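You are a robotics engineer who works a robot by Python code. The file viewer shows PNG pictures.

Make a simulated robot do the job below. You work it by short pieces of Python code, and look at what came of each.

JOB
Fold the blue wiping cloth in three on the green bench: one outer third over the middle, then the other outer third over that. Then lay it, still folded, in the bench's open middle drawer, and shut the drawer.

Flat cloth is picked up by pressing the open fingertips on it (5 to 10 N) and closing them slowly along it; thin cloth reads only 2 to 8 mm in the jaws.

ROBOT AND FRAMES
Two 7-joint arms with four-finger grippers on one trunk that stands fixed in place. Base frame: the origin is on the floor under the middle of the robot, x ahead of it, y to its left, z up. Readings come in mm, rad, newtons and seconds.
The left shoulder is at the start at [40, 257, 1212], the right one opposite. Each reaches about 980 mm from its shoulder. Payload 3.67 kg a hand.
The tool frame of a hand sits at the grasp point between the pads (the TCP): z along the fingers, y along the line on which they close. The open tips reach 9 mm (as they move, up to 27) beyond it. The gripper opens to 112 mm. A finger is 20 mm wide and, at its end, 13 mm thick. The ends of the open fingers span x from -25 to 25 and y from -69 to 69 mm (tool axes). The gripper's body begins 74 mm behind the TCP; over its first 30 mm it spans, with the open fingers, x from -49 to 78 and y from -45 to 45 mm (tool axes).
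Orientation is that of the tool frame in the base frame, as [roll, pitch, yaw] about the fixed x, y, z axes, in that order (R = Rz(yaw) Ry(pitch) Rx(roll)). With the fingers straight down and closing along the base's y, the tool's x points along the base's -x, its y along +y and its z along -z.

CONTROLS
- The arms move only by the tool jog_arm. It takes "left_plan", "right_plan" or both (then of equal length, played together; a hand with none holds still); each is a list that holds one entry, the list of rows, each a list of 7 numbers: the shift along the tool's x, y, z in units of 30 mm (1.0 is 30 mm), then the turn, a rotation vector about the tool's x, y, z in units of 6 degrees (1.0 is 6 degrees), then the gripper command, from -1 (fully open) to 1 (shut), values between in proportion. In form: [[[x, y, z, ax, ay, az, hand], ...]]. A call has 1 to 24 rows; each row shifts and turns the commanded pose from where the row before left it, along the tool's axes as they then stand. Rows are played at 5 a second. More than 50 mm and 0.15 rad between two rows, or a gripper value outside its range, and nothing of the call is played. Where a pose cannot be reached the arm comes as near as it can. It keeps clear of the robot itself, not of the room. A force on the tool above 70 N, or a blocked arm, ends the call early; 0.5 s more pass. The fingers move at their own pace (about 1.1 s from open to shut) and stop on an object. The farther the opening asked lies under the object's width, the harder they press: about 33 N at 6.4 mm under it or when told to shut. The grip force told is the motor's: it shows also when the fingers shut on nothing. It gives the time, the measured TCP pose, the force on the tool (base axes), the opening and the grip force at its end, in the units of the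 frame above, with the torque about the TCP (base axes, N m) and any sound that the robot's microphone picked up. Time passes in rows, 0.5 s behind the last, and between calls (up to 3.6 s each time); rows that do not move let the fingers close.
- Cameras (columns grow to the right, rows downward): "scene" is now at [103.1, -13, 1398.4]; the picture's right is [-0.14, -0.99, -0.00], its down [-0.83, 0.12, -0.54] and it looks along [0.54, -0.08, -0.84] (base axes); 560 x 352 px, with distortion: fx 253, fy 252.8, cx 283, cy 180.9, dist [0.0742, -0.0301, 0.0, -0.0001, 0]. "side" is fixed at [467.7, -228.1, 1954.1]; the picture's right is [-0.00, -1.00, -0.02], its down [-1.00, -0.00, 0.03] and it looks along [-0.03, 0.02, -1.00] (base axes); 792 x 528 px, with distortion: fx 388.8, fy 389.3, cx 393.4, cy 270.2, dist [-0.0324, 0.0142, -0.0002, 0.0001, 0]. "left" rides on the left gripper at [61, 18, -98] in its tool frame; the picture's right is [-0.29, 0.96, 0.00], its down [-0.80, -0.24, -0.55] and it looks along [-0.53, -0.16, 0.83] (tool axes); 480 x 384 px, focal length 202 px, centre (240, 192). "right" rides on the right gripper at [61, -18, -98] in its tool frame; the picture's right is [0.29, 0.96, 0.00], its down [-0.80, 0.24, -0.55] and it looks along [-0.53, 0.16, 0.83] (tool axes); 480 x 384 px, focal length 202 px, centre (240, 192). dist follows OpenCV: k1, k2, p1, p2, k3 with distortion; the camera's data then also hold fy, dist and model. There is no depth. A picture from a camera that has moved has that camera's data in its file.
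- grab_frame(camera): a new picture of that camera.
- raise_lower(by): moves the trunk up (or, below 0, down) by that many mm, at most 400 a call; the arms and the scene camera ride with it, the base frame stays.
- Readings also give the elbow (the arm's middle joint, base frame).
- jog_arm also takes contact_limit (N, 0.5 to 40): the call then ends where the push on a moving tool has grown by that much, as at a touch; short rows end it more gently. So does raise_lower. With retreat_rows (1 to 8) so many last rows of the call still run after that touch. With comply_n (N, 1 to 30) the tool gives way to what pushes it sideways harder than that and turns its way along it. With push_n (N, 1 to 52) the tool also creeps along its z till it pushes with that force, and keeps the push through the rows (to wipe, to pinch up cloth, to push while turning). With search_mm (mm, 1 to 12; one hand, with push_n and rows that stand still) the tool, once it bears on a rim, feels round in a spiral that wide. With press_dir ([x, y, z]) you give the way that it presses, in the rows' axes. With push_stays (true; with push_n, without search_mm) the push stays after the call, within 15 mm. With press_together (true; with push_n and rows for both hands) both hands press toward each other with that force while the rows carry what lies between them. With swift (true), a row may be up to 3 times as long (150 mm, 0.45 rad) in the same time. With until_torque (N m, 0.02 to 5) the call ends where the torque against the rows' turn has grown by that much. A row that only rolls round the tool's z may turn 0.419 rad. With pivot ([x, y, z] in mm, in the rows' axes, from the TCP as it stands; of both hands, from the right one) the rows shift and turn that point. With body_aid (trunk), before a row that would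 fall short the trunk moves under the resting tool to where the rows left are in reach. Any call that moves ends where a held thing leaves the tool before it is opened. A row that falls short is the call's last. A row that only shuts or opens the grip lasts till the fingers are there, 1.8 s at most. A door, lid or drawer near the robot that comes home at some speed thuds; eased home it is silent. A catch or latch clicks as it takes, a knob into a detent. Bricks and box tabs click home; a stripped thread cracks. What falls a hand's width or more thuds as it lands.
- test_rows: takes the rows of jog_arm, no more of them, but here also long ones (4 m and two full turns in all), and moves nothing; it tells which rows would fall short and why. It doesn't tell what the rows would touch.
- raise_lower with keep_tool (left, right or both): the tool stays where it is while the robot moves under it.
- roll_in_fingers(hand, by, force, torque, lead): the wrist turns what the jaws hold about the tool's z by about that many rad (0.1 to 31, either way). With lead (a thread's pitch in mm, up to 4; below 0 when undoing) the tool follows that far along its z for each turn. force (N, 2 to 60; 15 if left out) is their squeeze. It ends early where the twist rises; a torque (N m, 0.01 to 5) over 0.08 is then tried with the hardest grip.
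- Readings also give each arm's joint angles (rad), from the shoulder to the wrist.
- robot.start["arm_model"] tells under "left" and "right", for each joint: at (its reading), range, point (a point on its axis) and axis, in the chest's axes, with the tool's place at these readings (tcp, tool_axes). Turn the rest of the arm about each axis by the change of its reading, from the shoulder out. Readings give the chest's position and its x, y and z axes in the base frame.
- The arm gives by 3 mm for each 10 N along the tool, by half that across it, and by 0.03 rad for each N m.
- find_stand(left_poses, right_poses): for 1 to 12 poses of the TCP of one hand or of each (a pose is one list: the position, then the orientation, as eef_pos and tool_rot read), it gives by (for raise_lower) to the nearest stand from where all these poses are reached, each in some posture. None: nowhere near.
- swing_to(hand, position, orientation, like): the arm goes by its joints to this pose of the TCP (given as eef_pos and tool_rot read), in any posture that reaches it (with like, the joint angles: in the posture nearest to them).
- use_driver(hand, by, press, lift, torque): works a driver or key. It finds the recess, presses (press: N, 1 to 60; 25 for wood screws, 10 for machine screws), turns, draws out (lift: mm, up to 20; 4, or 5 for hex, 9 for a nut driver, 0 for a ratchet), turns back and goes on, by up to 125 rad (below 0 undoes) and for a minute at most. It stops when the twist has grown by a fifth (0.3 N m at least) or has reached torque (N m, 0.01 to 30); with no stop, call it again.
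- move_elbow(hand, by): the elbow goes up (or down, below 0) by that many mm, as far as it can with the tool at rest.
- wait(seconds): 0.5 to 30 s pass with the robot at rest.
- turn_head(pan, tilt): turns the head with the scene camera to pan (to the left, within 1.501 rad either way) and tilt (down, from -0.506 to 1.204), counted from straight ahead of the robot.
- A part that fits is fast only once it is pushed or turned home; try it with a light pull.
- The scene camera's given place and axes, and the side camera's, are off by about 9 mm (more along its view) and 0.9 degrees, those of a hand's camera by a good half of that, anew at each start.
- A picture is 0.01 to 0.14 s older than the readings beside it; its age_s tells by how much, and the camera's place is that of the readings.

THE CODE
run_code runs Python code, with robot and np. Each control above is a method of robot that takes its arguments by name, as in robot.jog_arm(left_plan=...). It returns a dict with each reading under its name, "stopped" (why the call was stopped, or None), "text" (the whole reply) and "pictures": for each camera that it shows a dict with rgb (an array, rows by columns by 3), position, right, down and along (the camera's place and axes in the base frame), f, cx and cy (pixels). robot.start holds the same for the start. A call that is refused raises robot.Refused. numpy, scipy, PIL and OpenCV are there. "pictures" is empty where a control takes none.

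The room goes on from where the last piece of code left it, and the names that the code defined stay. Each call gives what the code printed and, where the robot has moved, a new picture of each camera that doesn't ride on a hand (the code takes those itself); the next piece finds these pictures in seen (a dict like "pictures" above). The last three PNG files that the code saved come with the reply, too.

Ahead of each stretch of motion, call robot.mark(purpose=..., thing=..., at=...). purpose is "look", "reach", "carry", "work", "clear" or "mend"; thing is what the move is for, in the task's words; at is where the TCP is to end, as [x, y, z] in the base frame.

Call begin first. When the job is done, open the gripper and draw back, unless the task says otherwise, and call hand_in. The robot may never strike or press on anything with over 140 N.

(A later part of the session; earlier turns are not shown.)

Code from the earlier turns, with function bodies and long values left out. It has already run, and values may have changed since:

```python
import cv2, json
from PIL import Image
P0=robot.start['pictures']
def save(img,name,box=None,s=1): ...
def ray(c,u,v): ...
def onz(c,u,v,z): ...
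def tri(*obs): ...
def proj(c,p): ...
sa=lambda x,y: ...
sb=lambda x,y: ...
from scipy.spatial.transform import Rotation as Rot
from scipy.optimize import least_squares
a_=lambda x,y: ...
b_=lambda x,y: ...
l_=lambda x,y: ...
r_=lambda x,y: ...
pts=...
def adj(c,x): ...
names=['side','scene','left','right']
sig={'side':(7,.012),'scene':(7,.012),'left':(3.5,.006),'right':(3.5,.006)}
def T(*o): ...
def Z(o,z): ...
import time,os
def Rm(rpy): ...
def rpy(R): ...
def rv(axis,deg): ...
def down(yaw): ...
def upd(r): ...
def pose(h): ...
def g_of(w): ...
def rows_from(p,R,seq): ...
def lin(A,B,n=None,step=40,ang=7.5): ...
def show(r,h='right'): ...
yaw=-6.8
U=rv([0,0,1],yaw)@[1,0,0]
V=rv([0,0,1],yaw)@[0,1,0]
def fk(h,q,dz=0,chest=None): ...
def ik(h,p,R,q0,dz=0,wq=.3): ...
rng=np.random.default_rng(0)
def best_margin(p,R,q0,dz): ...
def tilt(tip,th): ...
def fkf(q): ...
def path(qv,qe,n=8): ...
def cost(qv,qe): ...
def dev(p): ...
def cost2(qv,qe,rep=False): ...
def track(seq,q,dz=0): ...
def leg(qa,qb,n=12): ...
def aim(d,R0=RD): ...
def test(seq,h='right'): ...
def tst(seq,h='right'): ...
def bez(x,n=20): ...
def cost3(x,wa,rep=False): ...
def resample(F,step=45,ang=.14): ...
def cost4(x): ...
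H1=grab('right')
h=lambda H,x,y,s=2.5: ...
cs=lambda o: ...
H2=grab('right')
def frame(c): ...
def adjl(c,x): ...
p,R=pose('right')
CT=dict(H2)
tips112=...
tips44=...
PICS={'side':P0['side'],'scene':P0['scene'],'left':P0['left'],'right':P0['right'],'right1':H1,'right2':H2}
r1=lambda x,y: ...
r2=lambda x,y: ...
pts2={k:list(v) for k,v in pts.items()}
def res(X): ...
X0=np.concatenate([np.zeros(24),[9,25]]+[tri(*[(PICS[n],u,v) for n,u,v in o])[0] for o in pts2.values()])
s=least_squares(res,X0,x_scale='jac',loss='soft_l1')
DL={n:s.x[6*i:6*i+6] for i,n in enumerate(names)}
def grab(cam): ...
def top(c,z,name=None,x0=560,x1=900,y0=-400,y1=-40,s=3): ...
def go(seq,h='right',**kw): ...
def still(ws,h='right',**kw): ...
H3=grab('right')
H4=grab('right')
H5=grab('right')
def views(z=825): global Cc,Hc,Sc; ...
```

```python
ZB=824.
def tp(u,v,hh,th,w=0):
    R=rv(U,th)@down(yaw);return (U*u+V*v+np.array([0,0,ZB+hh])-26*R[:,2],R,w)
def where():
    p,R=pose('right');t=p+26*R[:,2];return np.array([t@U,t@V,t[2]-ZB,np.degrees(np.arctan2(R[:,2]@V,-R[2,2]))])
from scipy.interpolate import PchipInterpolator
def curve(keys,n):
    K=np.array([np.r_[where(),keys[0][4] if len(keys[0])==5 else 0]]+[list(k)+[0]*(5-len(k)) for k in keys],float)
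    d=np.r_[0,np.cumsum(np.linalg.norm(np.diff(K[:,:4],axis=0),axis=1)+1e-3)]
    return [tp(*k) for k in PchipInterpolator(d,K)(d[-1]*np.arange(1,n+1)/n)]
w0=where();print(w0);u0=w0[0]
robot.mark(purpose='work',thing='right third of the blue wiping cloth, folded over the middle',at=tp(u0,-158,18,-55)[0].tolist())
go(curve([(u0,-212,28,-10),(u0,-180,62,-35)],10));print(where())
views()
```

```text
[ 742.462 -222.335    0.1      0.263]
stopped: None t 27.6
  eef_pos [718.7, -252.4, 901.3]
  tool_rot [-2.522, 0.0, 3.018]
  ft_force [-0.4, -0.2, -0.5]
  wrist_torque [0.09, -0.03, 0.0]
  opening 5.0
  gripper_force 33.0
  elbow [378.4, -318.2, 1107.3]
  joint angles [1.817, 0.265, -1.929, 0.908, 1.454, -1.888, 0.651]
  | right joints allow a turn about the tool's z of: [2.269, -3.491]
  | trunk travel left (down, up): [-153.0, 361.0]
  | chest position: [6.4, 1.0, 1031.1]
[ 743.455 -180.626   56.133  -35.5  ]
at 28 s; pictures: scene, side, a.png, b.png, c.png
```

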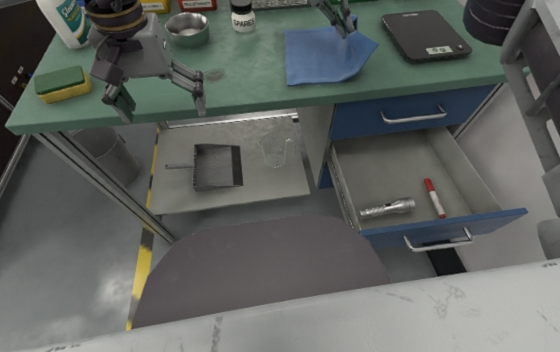

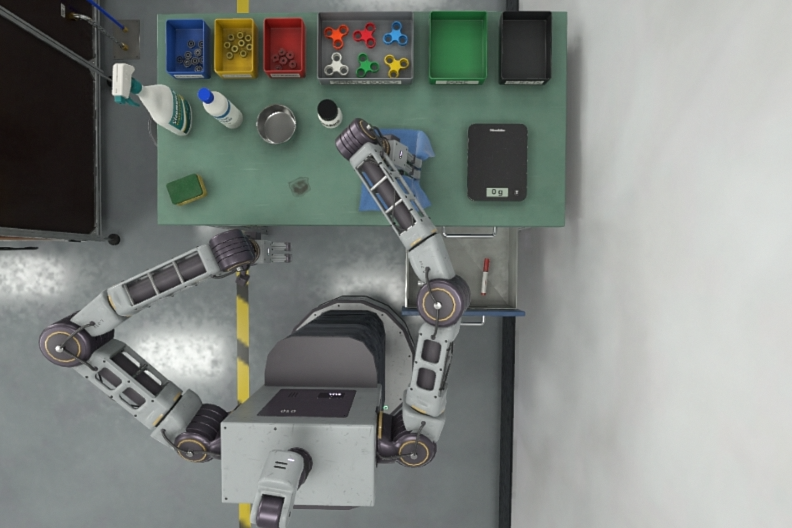

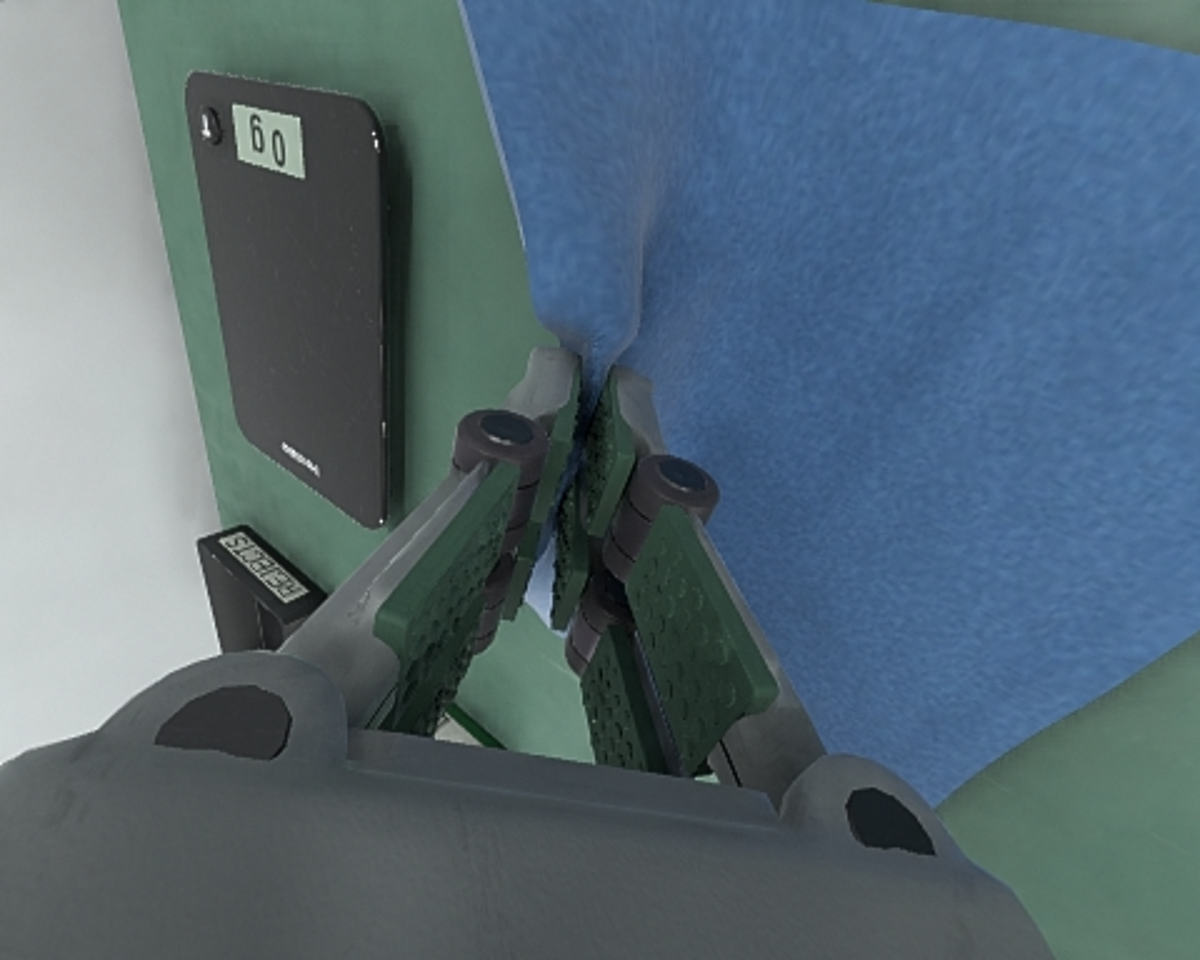

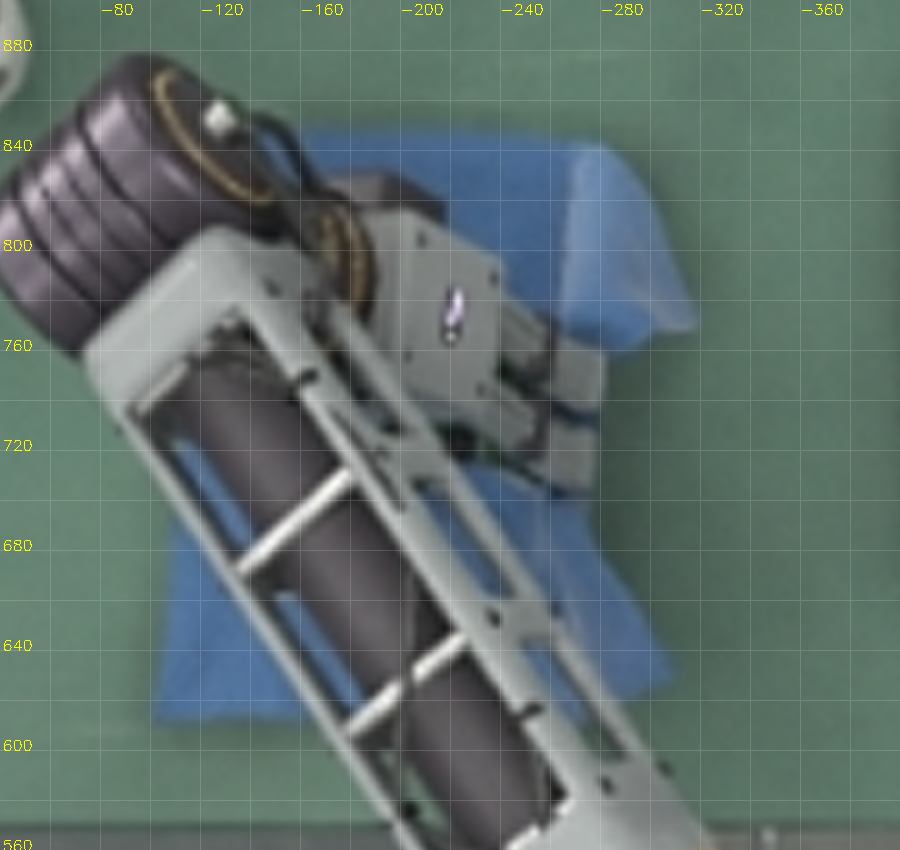

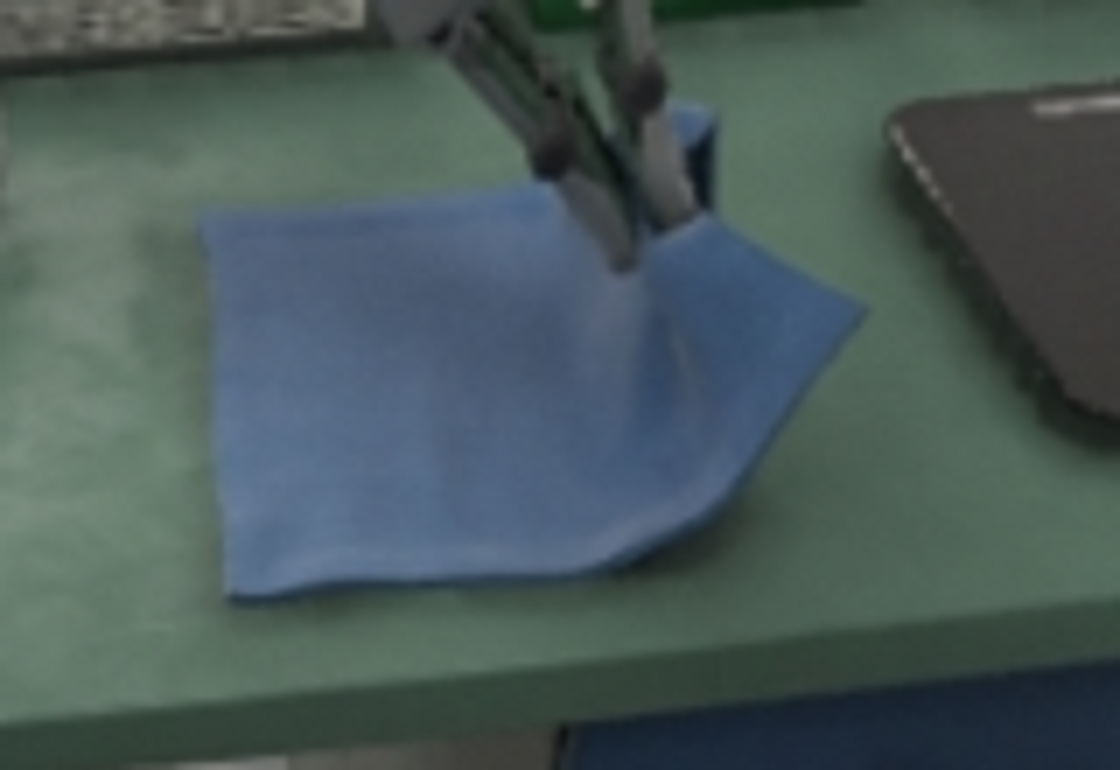

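```python
def sd(x,y,z=825,c=None): c=c or Sc;return (c,*proj(c,[x,y,z])[0])
def sb_(px,py,z=825): return sd(900-py/2.5,-40-px/2.5,z)
def sc_(px,py): return (Cc,255+px/7-.5,py/7-.5)
def uvh(p): p=np.array(p);return np.array([p@U,p@V,p[2]-ZB]).round(0)
for a,b in(((697,328),(717,118)),((678,678),(868,309)),((585,510),(708,212)),((600,145),(690,102))):
    t=tri(sb_(*a),sc_(*b));print(t,uvh(t[0]))
def avg(cam,n=6):
    L_=[grab(cam) for _ in range(n)];c=L_[0];c['rgb']=np.mean([x['rgb'] for x in L_],0).astype('u1');return c
def boost(im,g=1.8): return np.clip((im.astype(float)-100)*g+120,0,255).astype('u1')
save(boost(avg('side')['rgb']),'a.png',(385,118,450,180),15)
save(boost(avg('scene')['rgb']),'b.png',(315,0,390,85),12)
save(grab('left')['rgb'],'c.png',None,2)
```

```text
(array([ 754.5, -307.4,  889.6]), [6.7, 6.7]) [ 786. -216.   66.]
(array([ 618.5, -305.3,  899.1]), [0.3, 0.3]) [ 650. -230.   75.]
(array([ 680.6, -271.4,  899.8]), [0.7, 0.7]) [ 708. -189.   76.]
(array([ 817.6, -294.8,  872.3]), [19.0, 19.0]) [ 847. -196.   48.]
at 28 s; pictures: a.png, b.png, c.png
```

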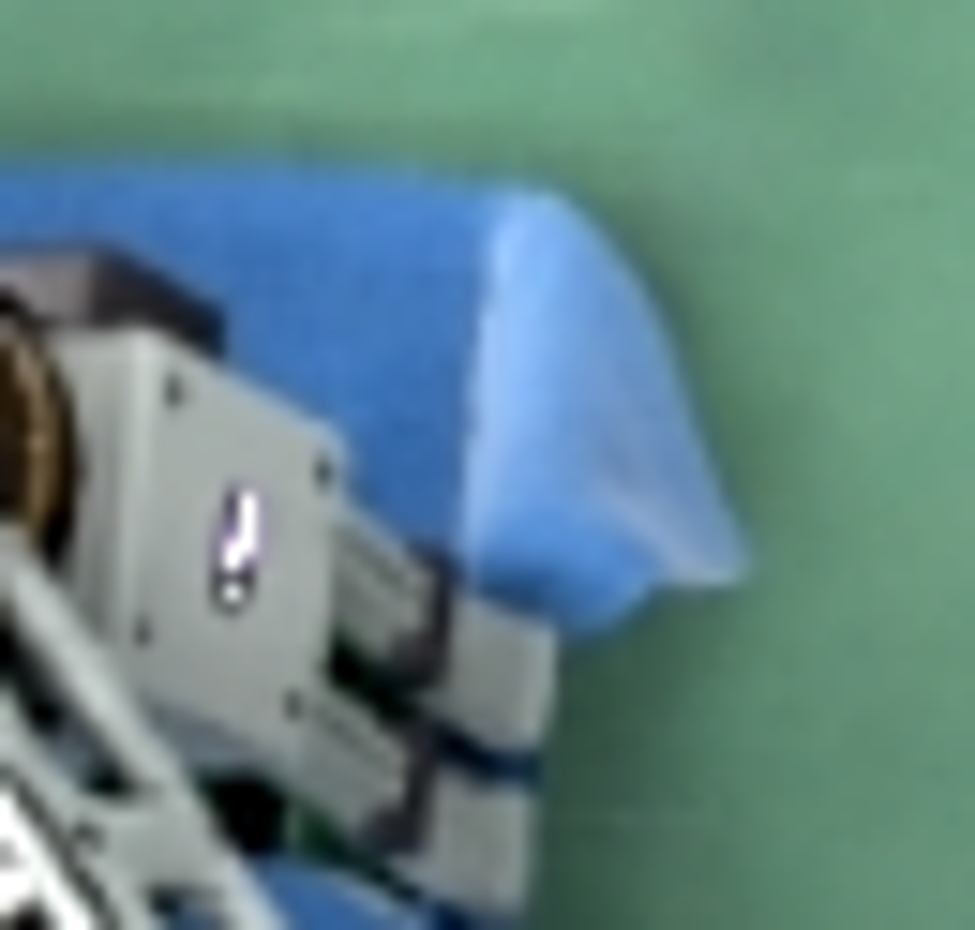

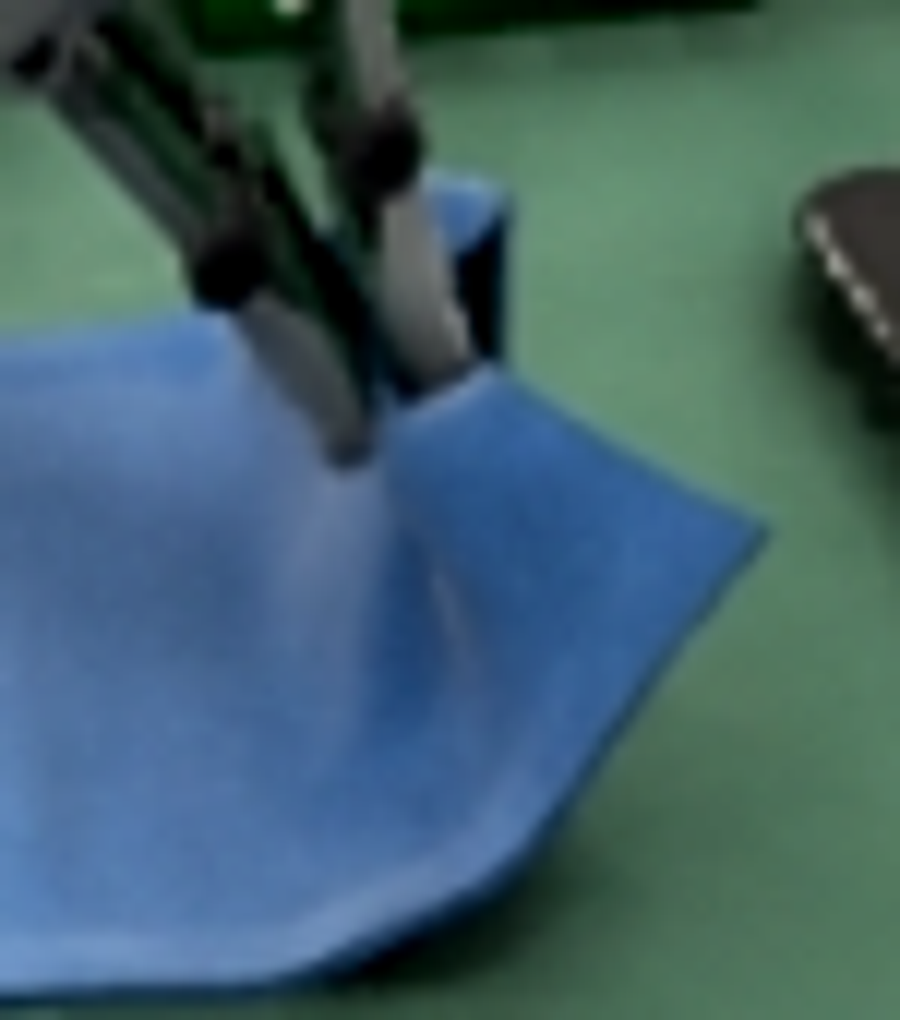

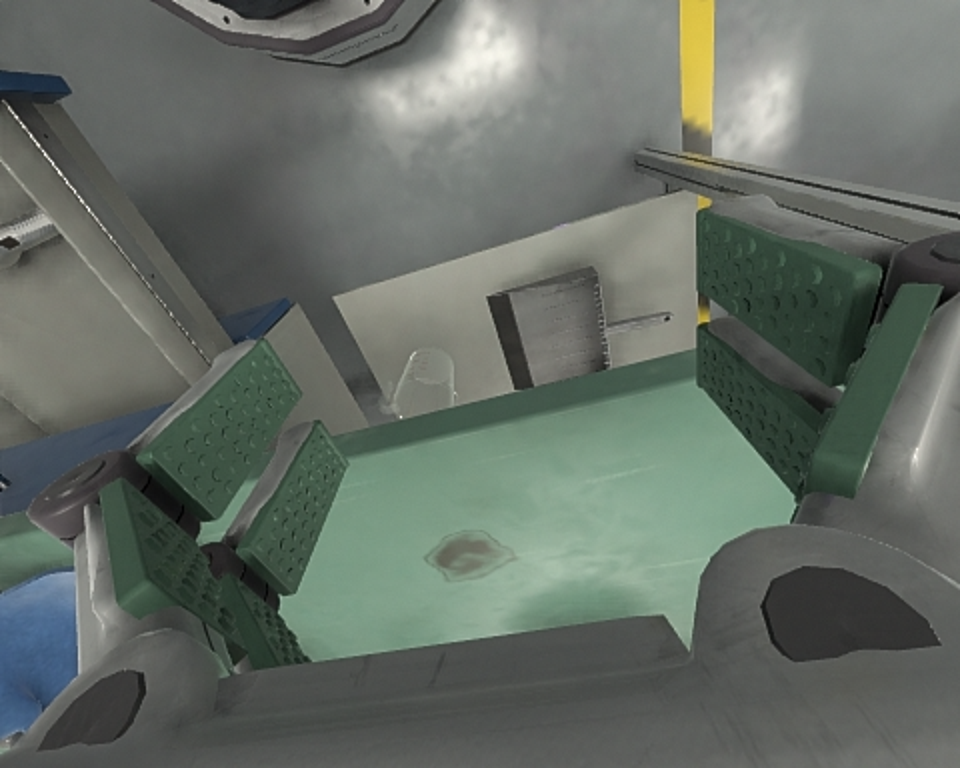

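```python
print(uvh(onz(*sc_(225,598),826)),uvh(onz(*sc_(585,572),826)),[uvh(onz(*sc_(712,518),z)) for z in(835,845,855)],uvh(onz(*sc_(200,213),826)))
import shutil,importlib.util
print(shutil.which('gcc'),shutil.which('cc'),importlib.util.find_spec('numba'))
import scipy.sparse as sp
class Cloth:
    # own toy model, coordinates (u,v,h) in mm, unit vertex mass
    def __init__(s,N=10,diag='A',kb=2e4,ks=2e5,mu=.6,u0=742,vL=-27,Lc=240):
        s.N=N;s.a=Lc/N;idx=np.arange((N+1)**2).reshape(N+1,N+1);s.idx=idx
        i,j=np.meshgrid(range(N+1),range(N+1),indexing='ij')
        s.x=np.stack([u0-Lc/2+i*s.a,vL-j*s.a,0.*i],-1).reshape(-1,3);s.v=0*s.x;s.x0=s.x.copy()
        Tt=[]
        for i in range(N):
            for j in range(N):
                a,b,c,d=idx[i,j],idx[i+1,j],idx[i+1,j+1],idx[i,j+1]
                f={'A':0,'B':1,'X':(i+j)%2,'Y':(i+j+1)%2}[diag]
                Tt+=[(a,b,c),(a,c,d)] if f==0 else [(a,b,d),(b,c,d)]
        s.T=np.array(Tt);E={}
        for t in Tt:
            for k in range(3): E.setdefault(tuple(sorted((t[k],t[(k+1)%3]))),[]).append(t[(k+2)%3])
        s.E=np.array(list(E));n=len(s.x);m=len(s.E)
        s.D=sp.csr_matrix((np.r_[np.ones(m),-np.ones(m)],(np.r_[0:m,0:m],np.r_[s.E[:,0],s.E[:,1]])),(m,n));s.Dt=s.D.T.tocsr()
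        s.l0=np.linalg.norm(s.D@s.x,axis=1);Q=np.zeros((n,n));X=s.x
        cot=lambda a,b:a@b/np.linalg.norm(np.cross(a,b))
        for (a,b),o in E.items():
            if len(o)<2: continue
            c,d=o;e0=X[b]-X[a];c1,c2,c3,c4=cot(e0,X[c]-X[a]),cot(e0,X[d]-X[a]),cot(-e0,X[c]-X[b]),cot(-e0,X[d]-X[b])
            K=np.array([c3+c4,c1+c2,-c1-c3,-c2-c4]);I=[a,b,c,d];Q[np.ix_(I,I)]+=np.outer(K,K)/s.a**2
        s.Q=sp.csr_matrix(Q*kb);s.ks=ks;s.mu=mu;s.pin=np.array([],int);s.dt=.55/np.sqrt(ks)
    def run(s,Tm,target=None):
        n=int(Tm/s.dt);x,v,dt=s.x,s.v,s.dt;pin=s.pin
        if len(pin): vp=((x[pin] if target is None else target)-x[pin])/(n*dt)
        for k in range(n):
            d=s.D@(x+.3*dt*v);l=np.sqrt((d*d).sum(1));f=-(s.Dt@(d*(s.ks*(1-s.l0/l))[:,None]))-s.Q@x
            f[:,2]-=9810;v=(v+dt*f)*(1-6*dt)
            dz=np.maximum(0,-x[:,2]/dt-v[:,2]);v[:,2]+=dz
            v[:,:2]*=np.maximum(0,1-s.mu*dz/(np.hypot(v[:,0],v[:,1])+1e-9))[:,None]
            if len(pin): v[pin]=vp
            x=x+dt*v
        s.x,s.v=x,v
    def pinch(s,ii,jj,sg=1):
        # rows ii; columns jj from inner to outer; the inner stays
        s.pin=s.idx[np.ix_(ii,jj)].ravel();P=s.x[s.pin].reshape(len(ii),len(jj),3).copy()
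        for an in np.radians(np.linspace(10,83,8)):
            Tg=P.copy();Tg[:,1]=P[:,0]+[0,-sg*s.a*np.cos(an),s.a*np.sin(an)];Tg[:,2]=P[:,0]+[0,-2*sg*s.a*np.cos(an),0]
            s.run(.1,Tg.reshape(-1,3))
        s.g=np.r_[s.x[s.pin].mean(0)*[1,1,0],0,0,0];s.loc=s.x[s.pin]-s.g[:3];s.run(.2)
    def move(s,g,Tm=1.,n=8):
        g=np.r_[g,np.zeros(6-len(g))]
        for t in np.arange(1,n+1)/n:
            k=s.g+(g-s.g)*t;R=rv([1,0,0],k[3])@rv([0,1,0],k[4])@rv([0,0,1],k[5]);s.run(Tm/n,s.loc@R.T+k[:3])
        s.g=g
    def draw(s,label='',view=None,sz=300):
        im=np.full((sz,sz,3),(95,125,105),'u1');x=s.x
        if view is None: P=np.stack([(0-x[:,1]),(892-x[:,0])],1)*sz/300;dep=-x[:,2];eye=np.array([742,-150,1e4])
        else:
            W=x@np.stack([U,V,[0,0,1]])+[0,0,ZB];P=(proj(view,W)-[278,-5])*sz/112;dep=(W-view['position'])@view['along'];eye=uvh(view['position'])
        for t in s.T[np.argsort(-dep[s.T].mean(1))]:
            nn=-np.cross(x[t[1]]-x[t[0]],x[t[2]]-x[t[0]]);nn/=np.linalg.norm(nn);c=np.array((80,130,220) if nn@(eye-x[t[0]])>0 else (230,160,80))*(.5+.5*abs(nn[2]))
            cv2.fillConvexPoly(im,P[t].round().astype('i4'),c.tolist());cv2.polylines(im,[P[t].round().astype('i4')],True,(c*.7).tolist())
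        cv2.putText(im,label,(3,14),0,.45,(255,255,255),1);return im
def sheet(ims,nc,name):
    ims=list(ims)+[0*ims[0]]*(-len(ims)%nc);Image.fromarray(np.vstack([np.hstack(ims[i:i+nc]) for i in range(0,len(ims),nc)])).save(name)
t0=time.time();ims=[]
for dg in 'ABX':
    for kb in(3e3,2e4,8e4,2.5e5):
        c=Cloth(10,dg,kb);c.pinch([4,5,6],[8,9,10]);c.move([742,-212,22,-10],.8);c.move([742,-180,56,-35],1.2);c.run(.5)
        ims+=[c.draw(f'{dg} {kb:g}'),c.draw('',Cc)];print(dg,kb,c.x[c.idx[0,-1]].round(0),c.x[c.idx[-1,-1]].round(0),c.x[c.idx[3,-1]].round(0))
sheet(ims[:12],4,'a.png');sheet(ims[12:],4,'b.png');print(time.time()-t0)
```

```text
[618. -27.   2.] [ 627. -152.    2.] [array([ 641., -195.,   11.]), array([ 627., -190.,   21.]), array([ 613., -185.,   31.])] [858. -27.   2.]
None None None
A 3000.0 [ 674. -148.    0.] [ 813. -137.    1.] [ 695. -176.   55.]
A 20000.0 [ 690. -182.    0.] [ 825. -147.    5.] [ 697. -179.   69.]
A 80000.0 [ 714. -167.    0.] [ 809. -124.    0.] [ 695. -175.   57.]
A 250000.0 [ 670. -220.   27.] [ 841. -135.   20.] [ 709. -189.   79.]
B 3000.0 [ 671. -137.    1.] [ 810. -148.    0.] [ 698. -171.   49.]
B 20000.0 [ 659. -147.    5.] [ 794. -182.    0.] [ 697. -174.   51.]
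B 80000.0 [ 675. -124.   -0.] [ 770. -167.    0.] [ 701. -169.   47.]
B 250000.0 [ 643. -135.   20.] [ 814. -220.   27.] [ 698. -172.   49.]
X 3000.0 [ 675. -163.    0.] [ 809. -163.    0.] [ 704. -166.   48.]
X 20000.0 [ 669. -137.    0.] [ 815. -137.    0.] [ 699. -170.   49.]
X 80000.0 [ 660. -124.    8.] [ 824. -124.    8.] [ 705. -166.   46.]
X 250000.0 [ 682. -119.    0.] [ 802. -119.    0.] [ 711. -163.   46.]
1.9589672088623047
at 28 s; pictures: a.png, b.png
```

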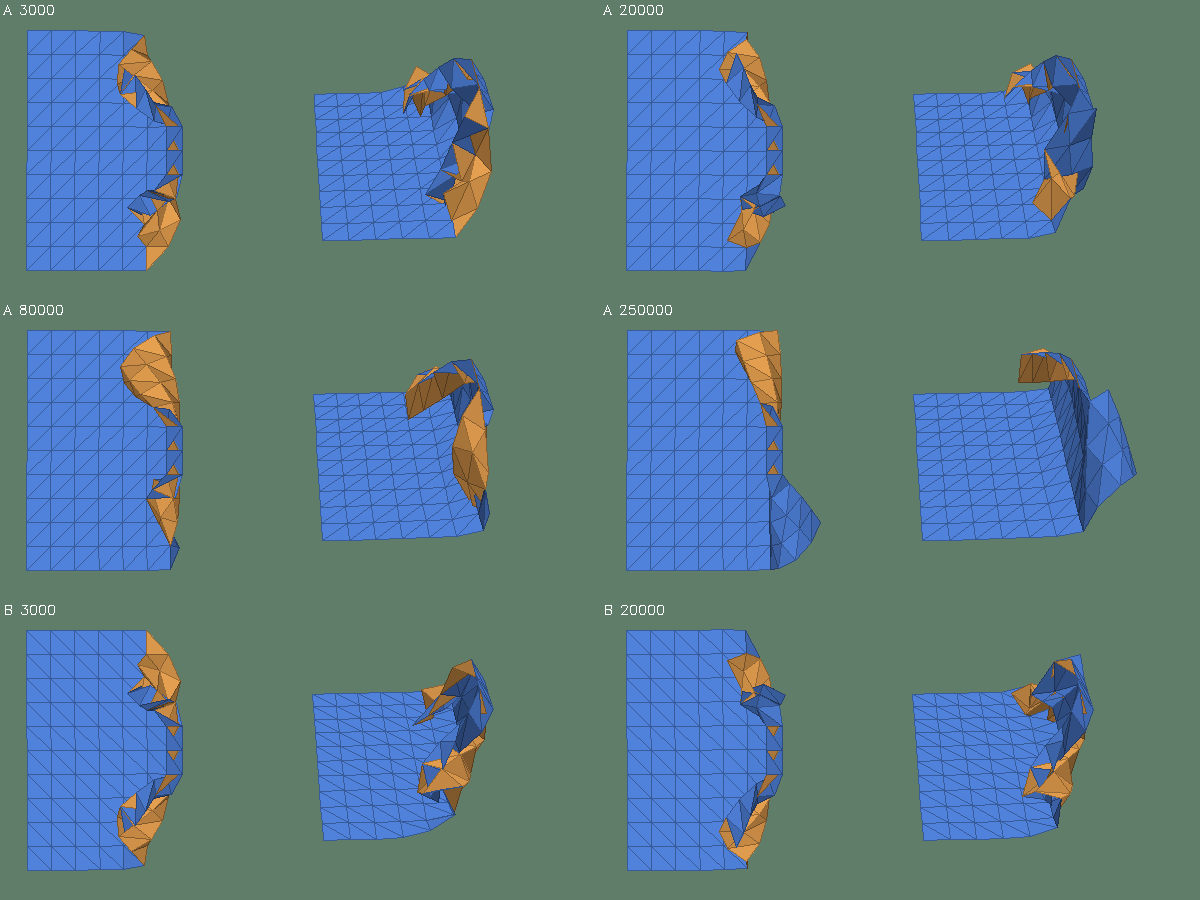

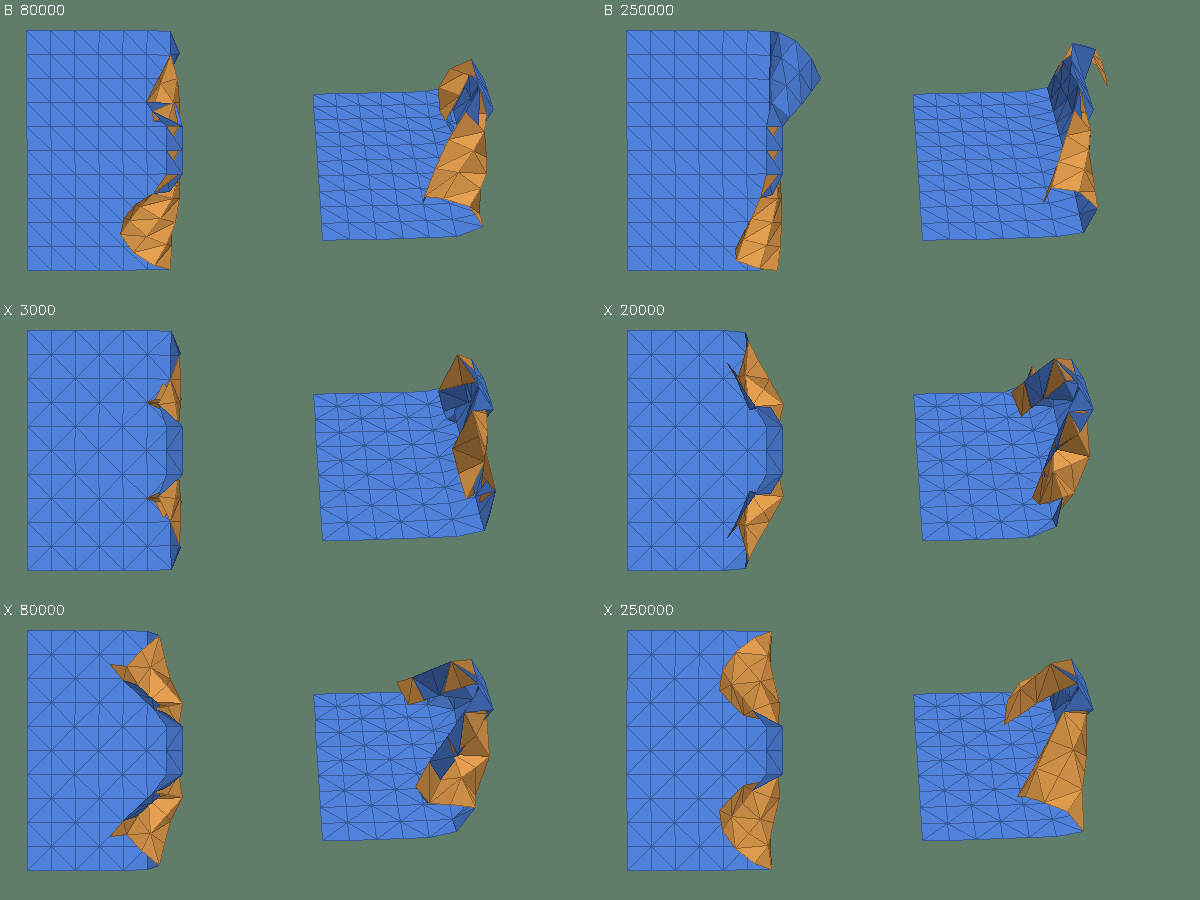

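```python
def base(N,dg,kb,ks=1e6,mu=.6):
    c=Cloth(N,dg,kb,ks,mu,vL=-27 if N==10 else -25)
    ii={9:[4,5],10:[4,5,6],11:[5,6],12:[5,6,7]}[N]
    c.pinch(ii,[N-2,N-1,N]);c.move([742,-212,22,-10],.8);c.move([742,-180,56,-35],1.2);c.run(.7);return c
t0=time.time();ims=[];MODELS={}
for N in(9,10,12):
  for dg in 'AB':
    for kb in(3.5e5,5e5,8e5,1.3e6,2e6,4e6):
        c=base(N,dg,kb);MODELS[N,dg,kb]=c
        ims+=[c.draw(f'{N} {dg} {kb:g}',sz=200)];print(N,dg,kb,c.x[c.idx[0,-1]].round(0),c.x[c.idx[-1,-1]].round(0),c.x[c.idx[3,-1]].round(0),c.x[c.idx[5,0]].round(0))
sheet(ims,6,'a.png');print(time.time()-t0)
```

```text
9 A 350000.0 [ 662. -130.    0.] [ 855. -152.   37.] [ 719. -162.   45.] [755. -26.   0.]
9 A 500000.0 [ 627. -203.   67.] [ 857. -206.   77.] [ 705. -191.   68.] [755. -26.   0.]
9 A 800000.0 [ 631. -212.   74.] [ 854. -212.   83.] [ 707. -192.   70.] [756. -27.   0.]
9 A 1300000.0 [ 632. -215.   76.] [ 852. -215.   86.] [ 708. -193.   71.] [756. -27.   0.]
9 A 2000000.0 [ 633. -217.   78.] [ 851. -217.   87.] [ 708. -193.   71.] [756. -26.   0.]
9 A 4000000.0 [ 634. -220.   78.] [ 850. -219.   89.] [ 709. -194.   72.] [756. -26.   0.]
9 B 350000.0 [ 629. -152.   37.] [ 822. -130.    0.] [ 703. -177.   54.] [755. -26.   0.]
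9 B 500000.0 [ 627. -206.   77.] [ 857. -203.   67.] [ 704. -190.   65.] [755. -26.   0.]
9 B 800000.0 [ 630. -212.   83.] [ 853. -212.   74.] [ 705. -192.   66.] [755. -27.   0.]
9 B 1300000.0 [ 632. -215.   86.] [ 852. -215.   76.] [ 706. -193.   67.] [755. -26.   0.]
9 B 2000000.0 [ 633. -217.   87.] [ 851. -217.   78.] [ 706. -194.   68.] [755. -26.   0.]
9 B 4000000.0 [ 634. -219.   89.] [ 850. -220.   78.] [ 707. -194.   69.] [755. -26.   0.]
10 A 350000.0 [ 666. -134.    0.] [ 855. -151.   37.] [ 713. -163.   45.] [742. -25.   0.]
10 A 500000.0 [ 628. -204.   68.] [ 858. -203.   76.] [ 698. -190.   68.] [742. -25.   0.]
10 A 800000.0 [ 631. -210.   73.] [ 855. -209.   81.] [ 699. -191.   69.] [742. -25.   0.]
10 A 1300000.0 [ 632. -213.   76.] [ 853. -212.   83.] [ 700. -192.   70.] [742. -25.   0.]
10 A 2000000.0 [ 633. -215.   76.] [ 852. -213.   85.] [ 700. -192.   70.] [742. -25.   0.]
10 A 4000000.0 [ 634. -216.   77.] [ 852. -215.   86.] [ 700. -193.   70.] [742. -24.   0.]
10 B 350000.0 [ 629. -151.   37.] [ 818. -134.    0.] [ 695. -177.   53.] [742. -25.   0.]
10 B 500000.0 [ 626. -203.   76.] [ 856. -204.   68.] [ 696. -189.   64.] [742. -25.   0.]
10 B 800000.0 [ 629. -209.   81.] [ 853. -210.   73.] [ 697. -191.   65.] [742. -25.   0.]
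10 B 1300000.0 [ 631. -212.   83.] [ 852. -213.   76.] [ 697. -192.   66.] [742. -25.   0.]
10 B 2000000.0 [ 632. -213.   85.] [ 851. -215.   76.] [ 698. -192.   67.] [742. -25.   0.]
10 B 4000000.0 [ 632. -215.   86.] [ 850. -216.   77.] [ 698. -193.   68.] [742. -24.   0.]
12 A 350000.0 [ 663. -225.   27.] [ 857. -205.   76.] [ 700. -199.   67.] [722. -21.   0.]
12 A 500000.0 [ 635. -217.   62.] [ 855. -210.   79.] [ 690. -196.   74.] [722. -21.   0.]
12 A 800000.0 [ 634. -218.   69.] [ 854. -212.   81.] [ 690. -196.   74.] [722. -21.   0.]
12 A 1300000.0 [ 634. -219.   72.] [ 853. -214.   82.] [ 690. -197.   75.] [722. -21.   0.]
12 A 2000000.0 [ 635. -220.   73.] [ 853. -214.   84.] [ 690. -197.   75.] [722. -21.   0.]
12 A 4000000.0 [ 635. -220.   74.] [ 853. -215.   84.] [ 690. -198.   75.] [721. -19.   0.]
12 B 350000.0 [ 627. -205.   76.] [ 821. -225.   27.] [ 685. -193.   68.] [722. -22.   0.]
12 B 500000.0 [ 629. -210.   79.] [ 849. -217.   62.] [ 686. -195.   70.] [722. -22.   0.]
12 B 800000.0 [ 630. -212.   81.] [ 850. -218.   69.] [ 687. -196.   72.] [722. -22.   0.]
12 B 1300000.0 [ 631. -214.   82.] [ 850. -219.   72.] [ 688. -197.   73.] [722. -21.   0.]
12 B 2000000.0 [ 631. -214.   84.] [ 849. -220.   73.] [ 688. -197.   74.] [722. -21.   0.]
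12 B 4000000.0 [ 631. -215.   84.] [ 849. -220.   74.] [ 689. -198.   75.] [723. -19.   0.]
11.487454175949097
at 28 s; pictures: a.png
```

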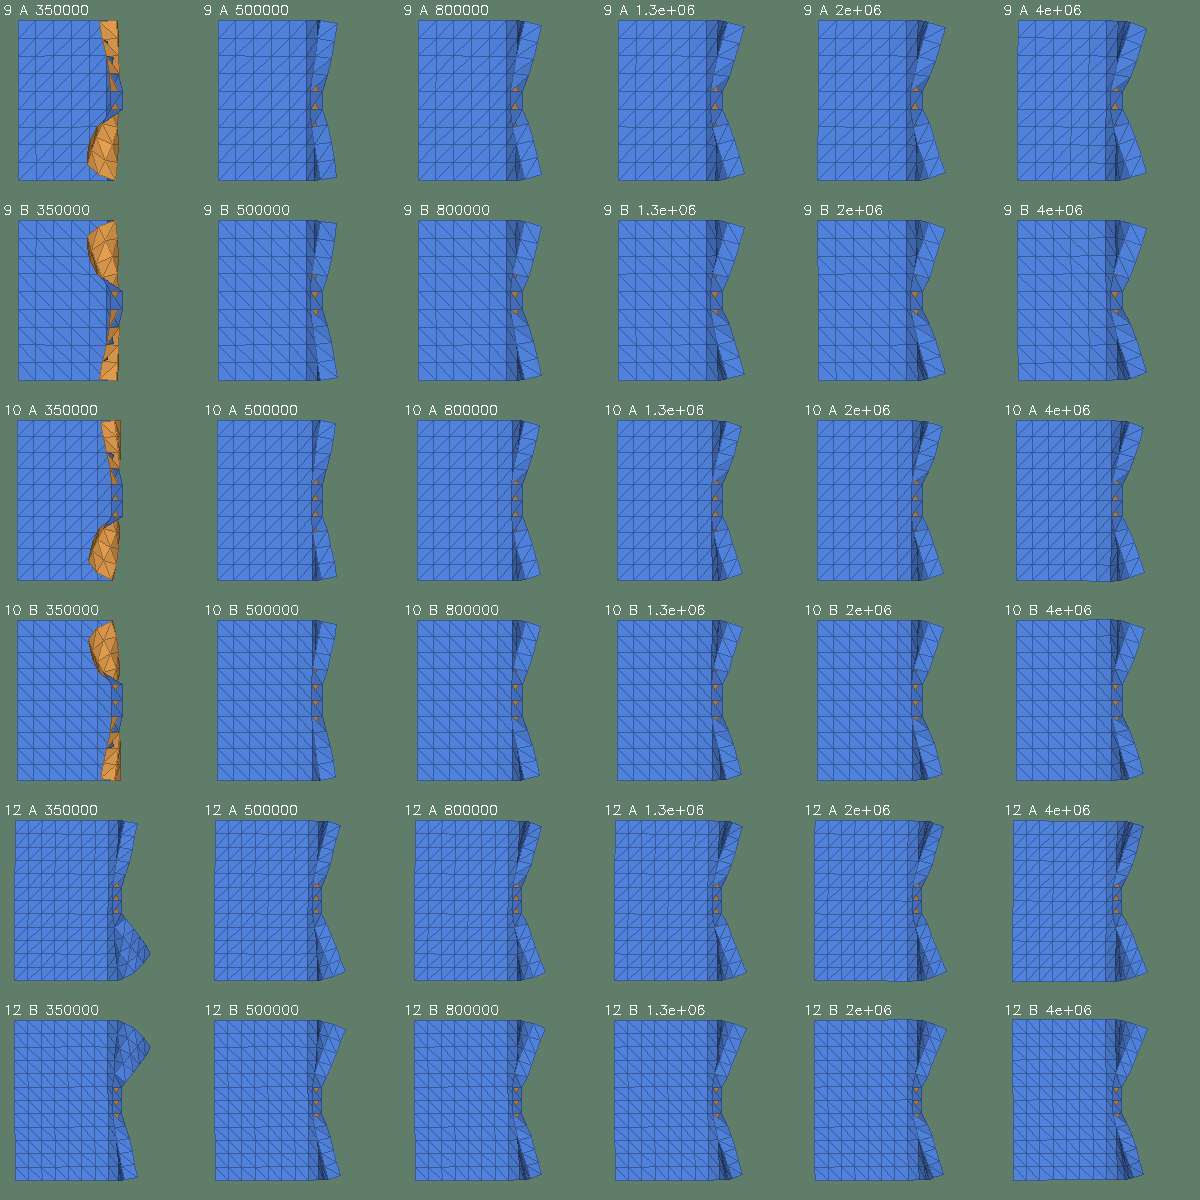

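```python
import copy
def mk(N,dg,kb,ks,sh,mu):
    c=Cloth(N,dg,kb,ks,mu,vL=-222+3+240*(N-2)/N)
    c.ks=np.where(c.l0>c.a*1.2,ks*sh,ks);c.dt=min(c.dt,1.2/np.sqrt(abs(c.Q).sum(1).max()+4*ks));return c
def base2(*pr):
    c=mk(*pr);N=c.N
    ii={9:[4,5],10:[4,5,6],11:[5,6],12:[5,6,7],8:[3,4,5]}[N]
    c.pinch(ii,[N-2,N-1,N]);c.s1=c.x.copy();c.move([742,-212,22,-10],.8);c.move([742,-180,56,-35],1.2);c.run(.7);return c
def dpoly(P,q):
    a,b=P[:-1],P[1:];t=np.clip(((q-a)*(b-a)).sum(1)/((b-a)**2).sum(1),0,1);return np.linalg.norm(a+t[:,None]*(b-a)-q,axis=1).min()
def score(c):
    x=c.x;I=c.idx;fc=x[I[-1,-1]]
    return np.array([np.linalg.norm(c.s1[I[0,-1]]-[643,-264,2]),np.linalg.norm(x[I[0,-1]]-[650,-230,75]),dpoly(x[I[:,-1]],np.array([708,-189,76])),dpoly(x[I[0]],np.array([627,-190,21])),dpoly(x[I[:,-1]],np.array([786,-213,60])),np.linalg.norm((fc-[800,-220,20])*[1,1,.5])])
t0=time.time();RS=[]
while time.time()-t0<100:
    pr=(int(rng.choice([8,9,10,11,12])),rng.choice(list('ABBXY')),10**rng.uniform(5,6.3),10**rng.uniform(4.7,6),10**rng.uniform(-2.5,0),rng.uniform(.3,1))
    c=base2(*pr)
    if np.isfinite(c.x).all(): sc=score(c);RS.append((np.linalg.norm(sc),pr,sc,c))
RS.sort(key=lambda a:a[0]);print(len(RS))
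for f,pr,sc,c in RS[:12]: print(round(f),pr[:2],np.array(pr[2:]).round(3),sc.round(0))
sheet(sum([[c.draw(sz=200),c.draw('',Cc,sz=200)] for _,_,_,c in RS[:12]],[]),6,'a.png')
```

```text
561
33 (11, np.str_('B')) [418732.379 115195.761      0.508      0.341] [14. 20. 11.  4.  6. 18.]
34 (11, np.str_('B')) [367021.291 302811.376      0.182      0.993] [14. 25. 11.  5. 10. 11.]
36 (11, np.str_('B')) [352523.422 489060.922      0.104      0.522] [13. 27. 11.  5. 12.  9.]
38 (12, np.str_('B')) [280857.937 157527.179      0.28       0.548] [15. 28. 13.  3. 14.  8.]
39 (12, np.str_('B')) [337435.815 229364.238      0.84       0.486] [16. 28. 13.  8.  9. 13.]
39 (12, np.str_('B')) [422379.019 258795.607      0.163      0.574] [15. 24. 12.  3.  5. 23.]
39 (12, np.str_('B')) [282905.477 885532.407      0.008      0.362] [13. 25. 13. 12. 16. 11.]
40 (11, np.str_('B')) [436303.922 521732.055      0.176      0.879] [14. 25. 10.  7.  3. 24.]
41 (12, np.str_('B')) [318924.525 480142.821      0.167      0.78 ] [15. 31. 13.  8. 10. 10.]
41 (9, np.str_('B')) [395808.987 204742.463      0.025      0.799] [10. 27. 17.  7. 15. 16.]
41 (11, np.str_('B')) [502361.363  51621.137      0.288      0.569] [14. 22. 14. 13. 15. 21.]
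42 (12, np.str_('B')) [388670.032 641821.98       0.134      0.492] [15. 28. 12.  8.  8. 21.]
at 28 s; pictures: a.png
```

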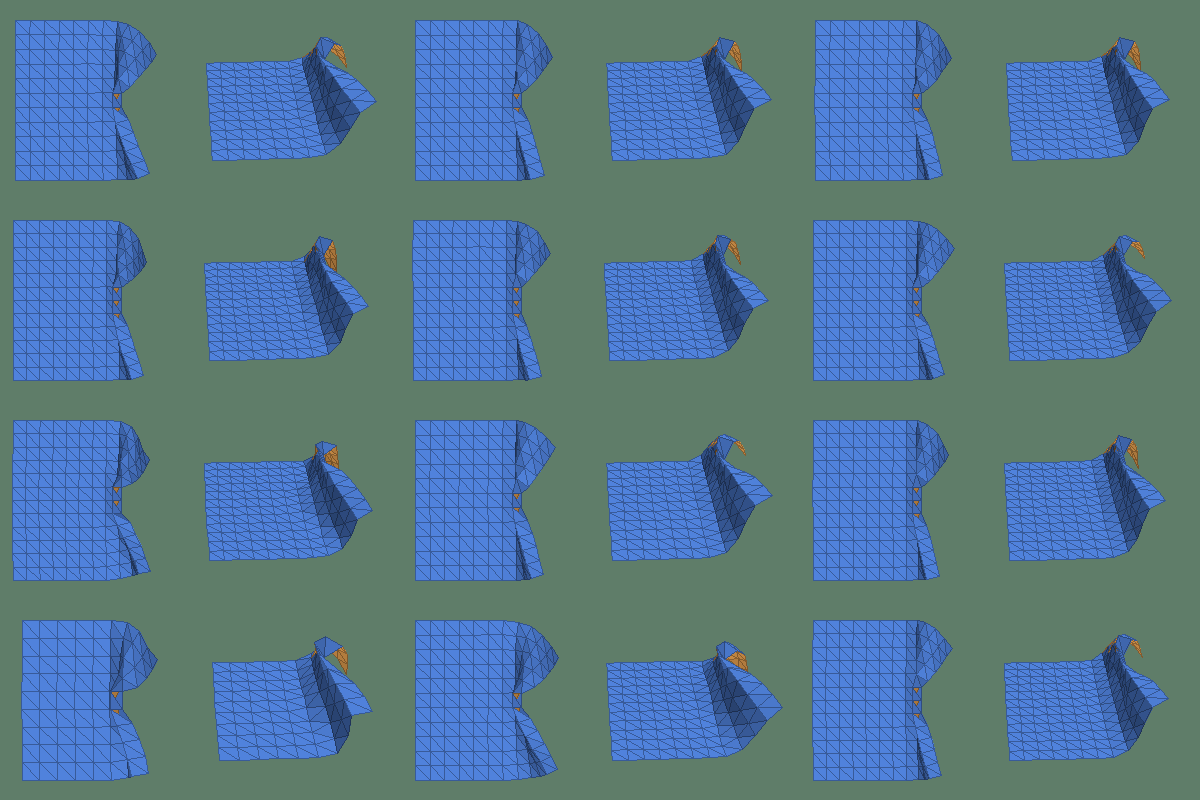

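```python
MS=[c for _,_,_,c in RS[:8]]
def play(c,gs,rel=True):
    c=copy.copy(c);c.x=c.x.copy();c.v=c.v.copy()
    for g in gs: c.move(g,1.)
    c.run(.4);held=copy.copy(c)
    if rel: c.pin=np.array([],int);c.run(1.2)
    return held,c
strat={'a':[[742,-165,42,-55],[742,-158,18,-55]],
'b':[[742,-165,42,-70],[742,-158,18,-70]],
'c':[[742,-150,50,-55],[742,-135,20,-55]],
'd':[[742,-130,60,-50],[742,-115,20,-50]],
'e':[[742,-160,45,-90],[742,-150,25,-90]],
'f':[[742,-140,100,-50],[742,-140,45,-55]]}
for nm,part in(('a.png','abc'),('b.png','def')):
    ims=[]
    for k in part:
        o=[play(c,strat[k]) for c in MS];ims+=[a.draw(k+' held',sz=160) for a,b in o]+[b.draw(k,sz=160) for a,b in o]
    sheet(ims,8,nm)
```

```text
at 28 s; pictures: a.png, b.png
```

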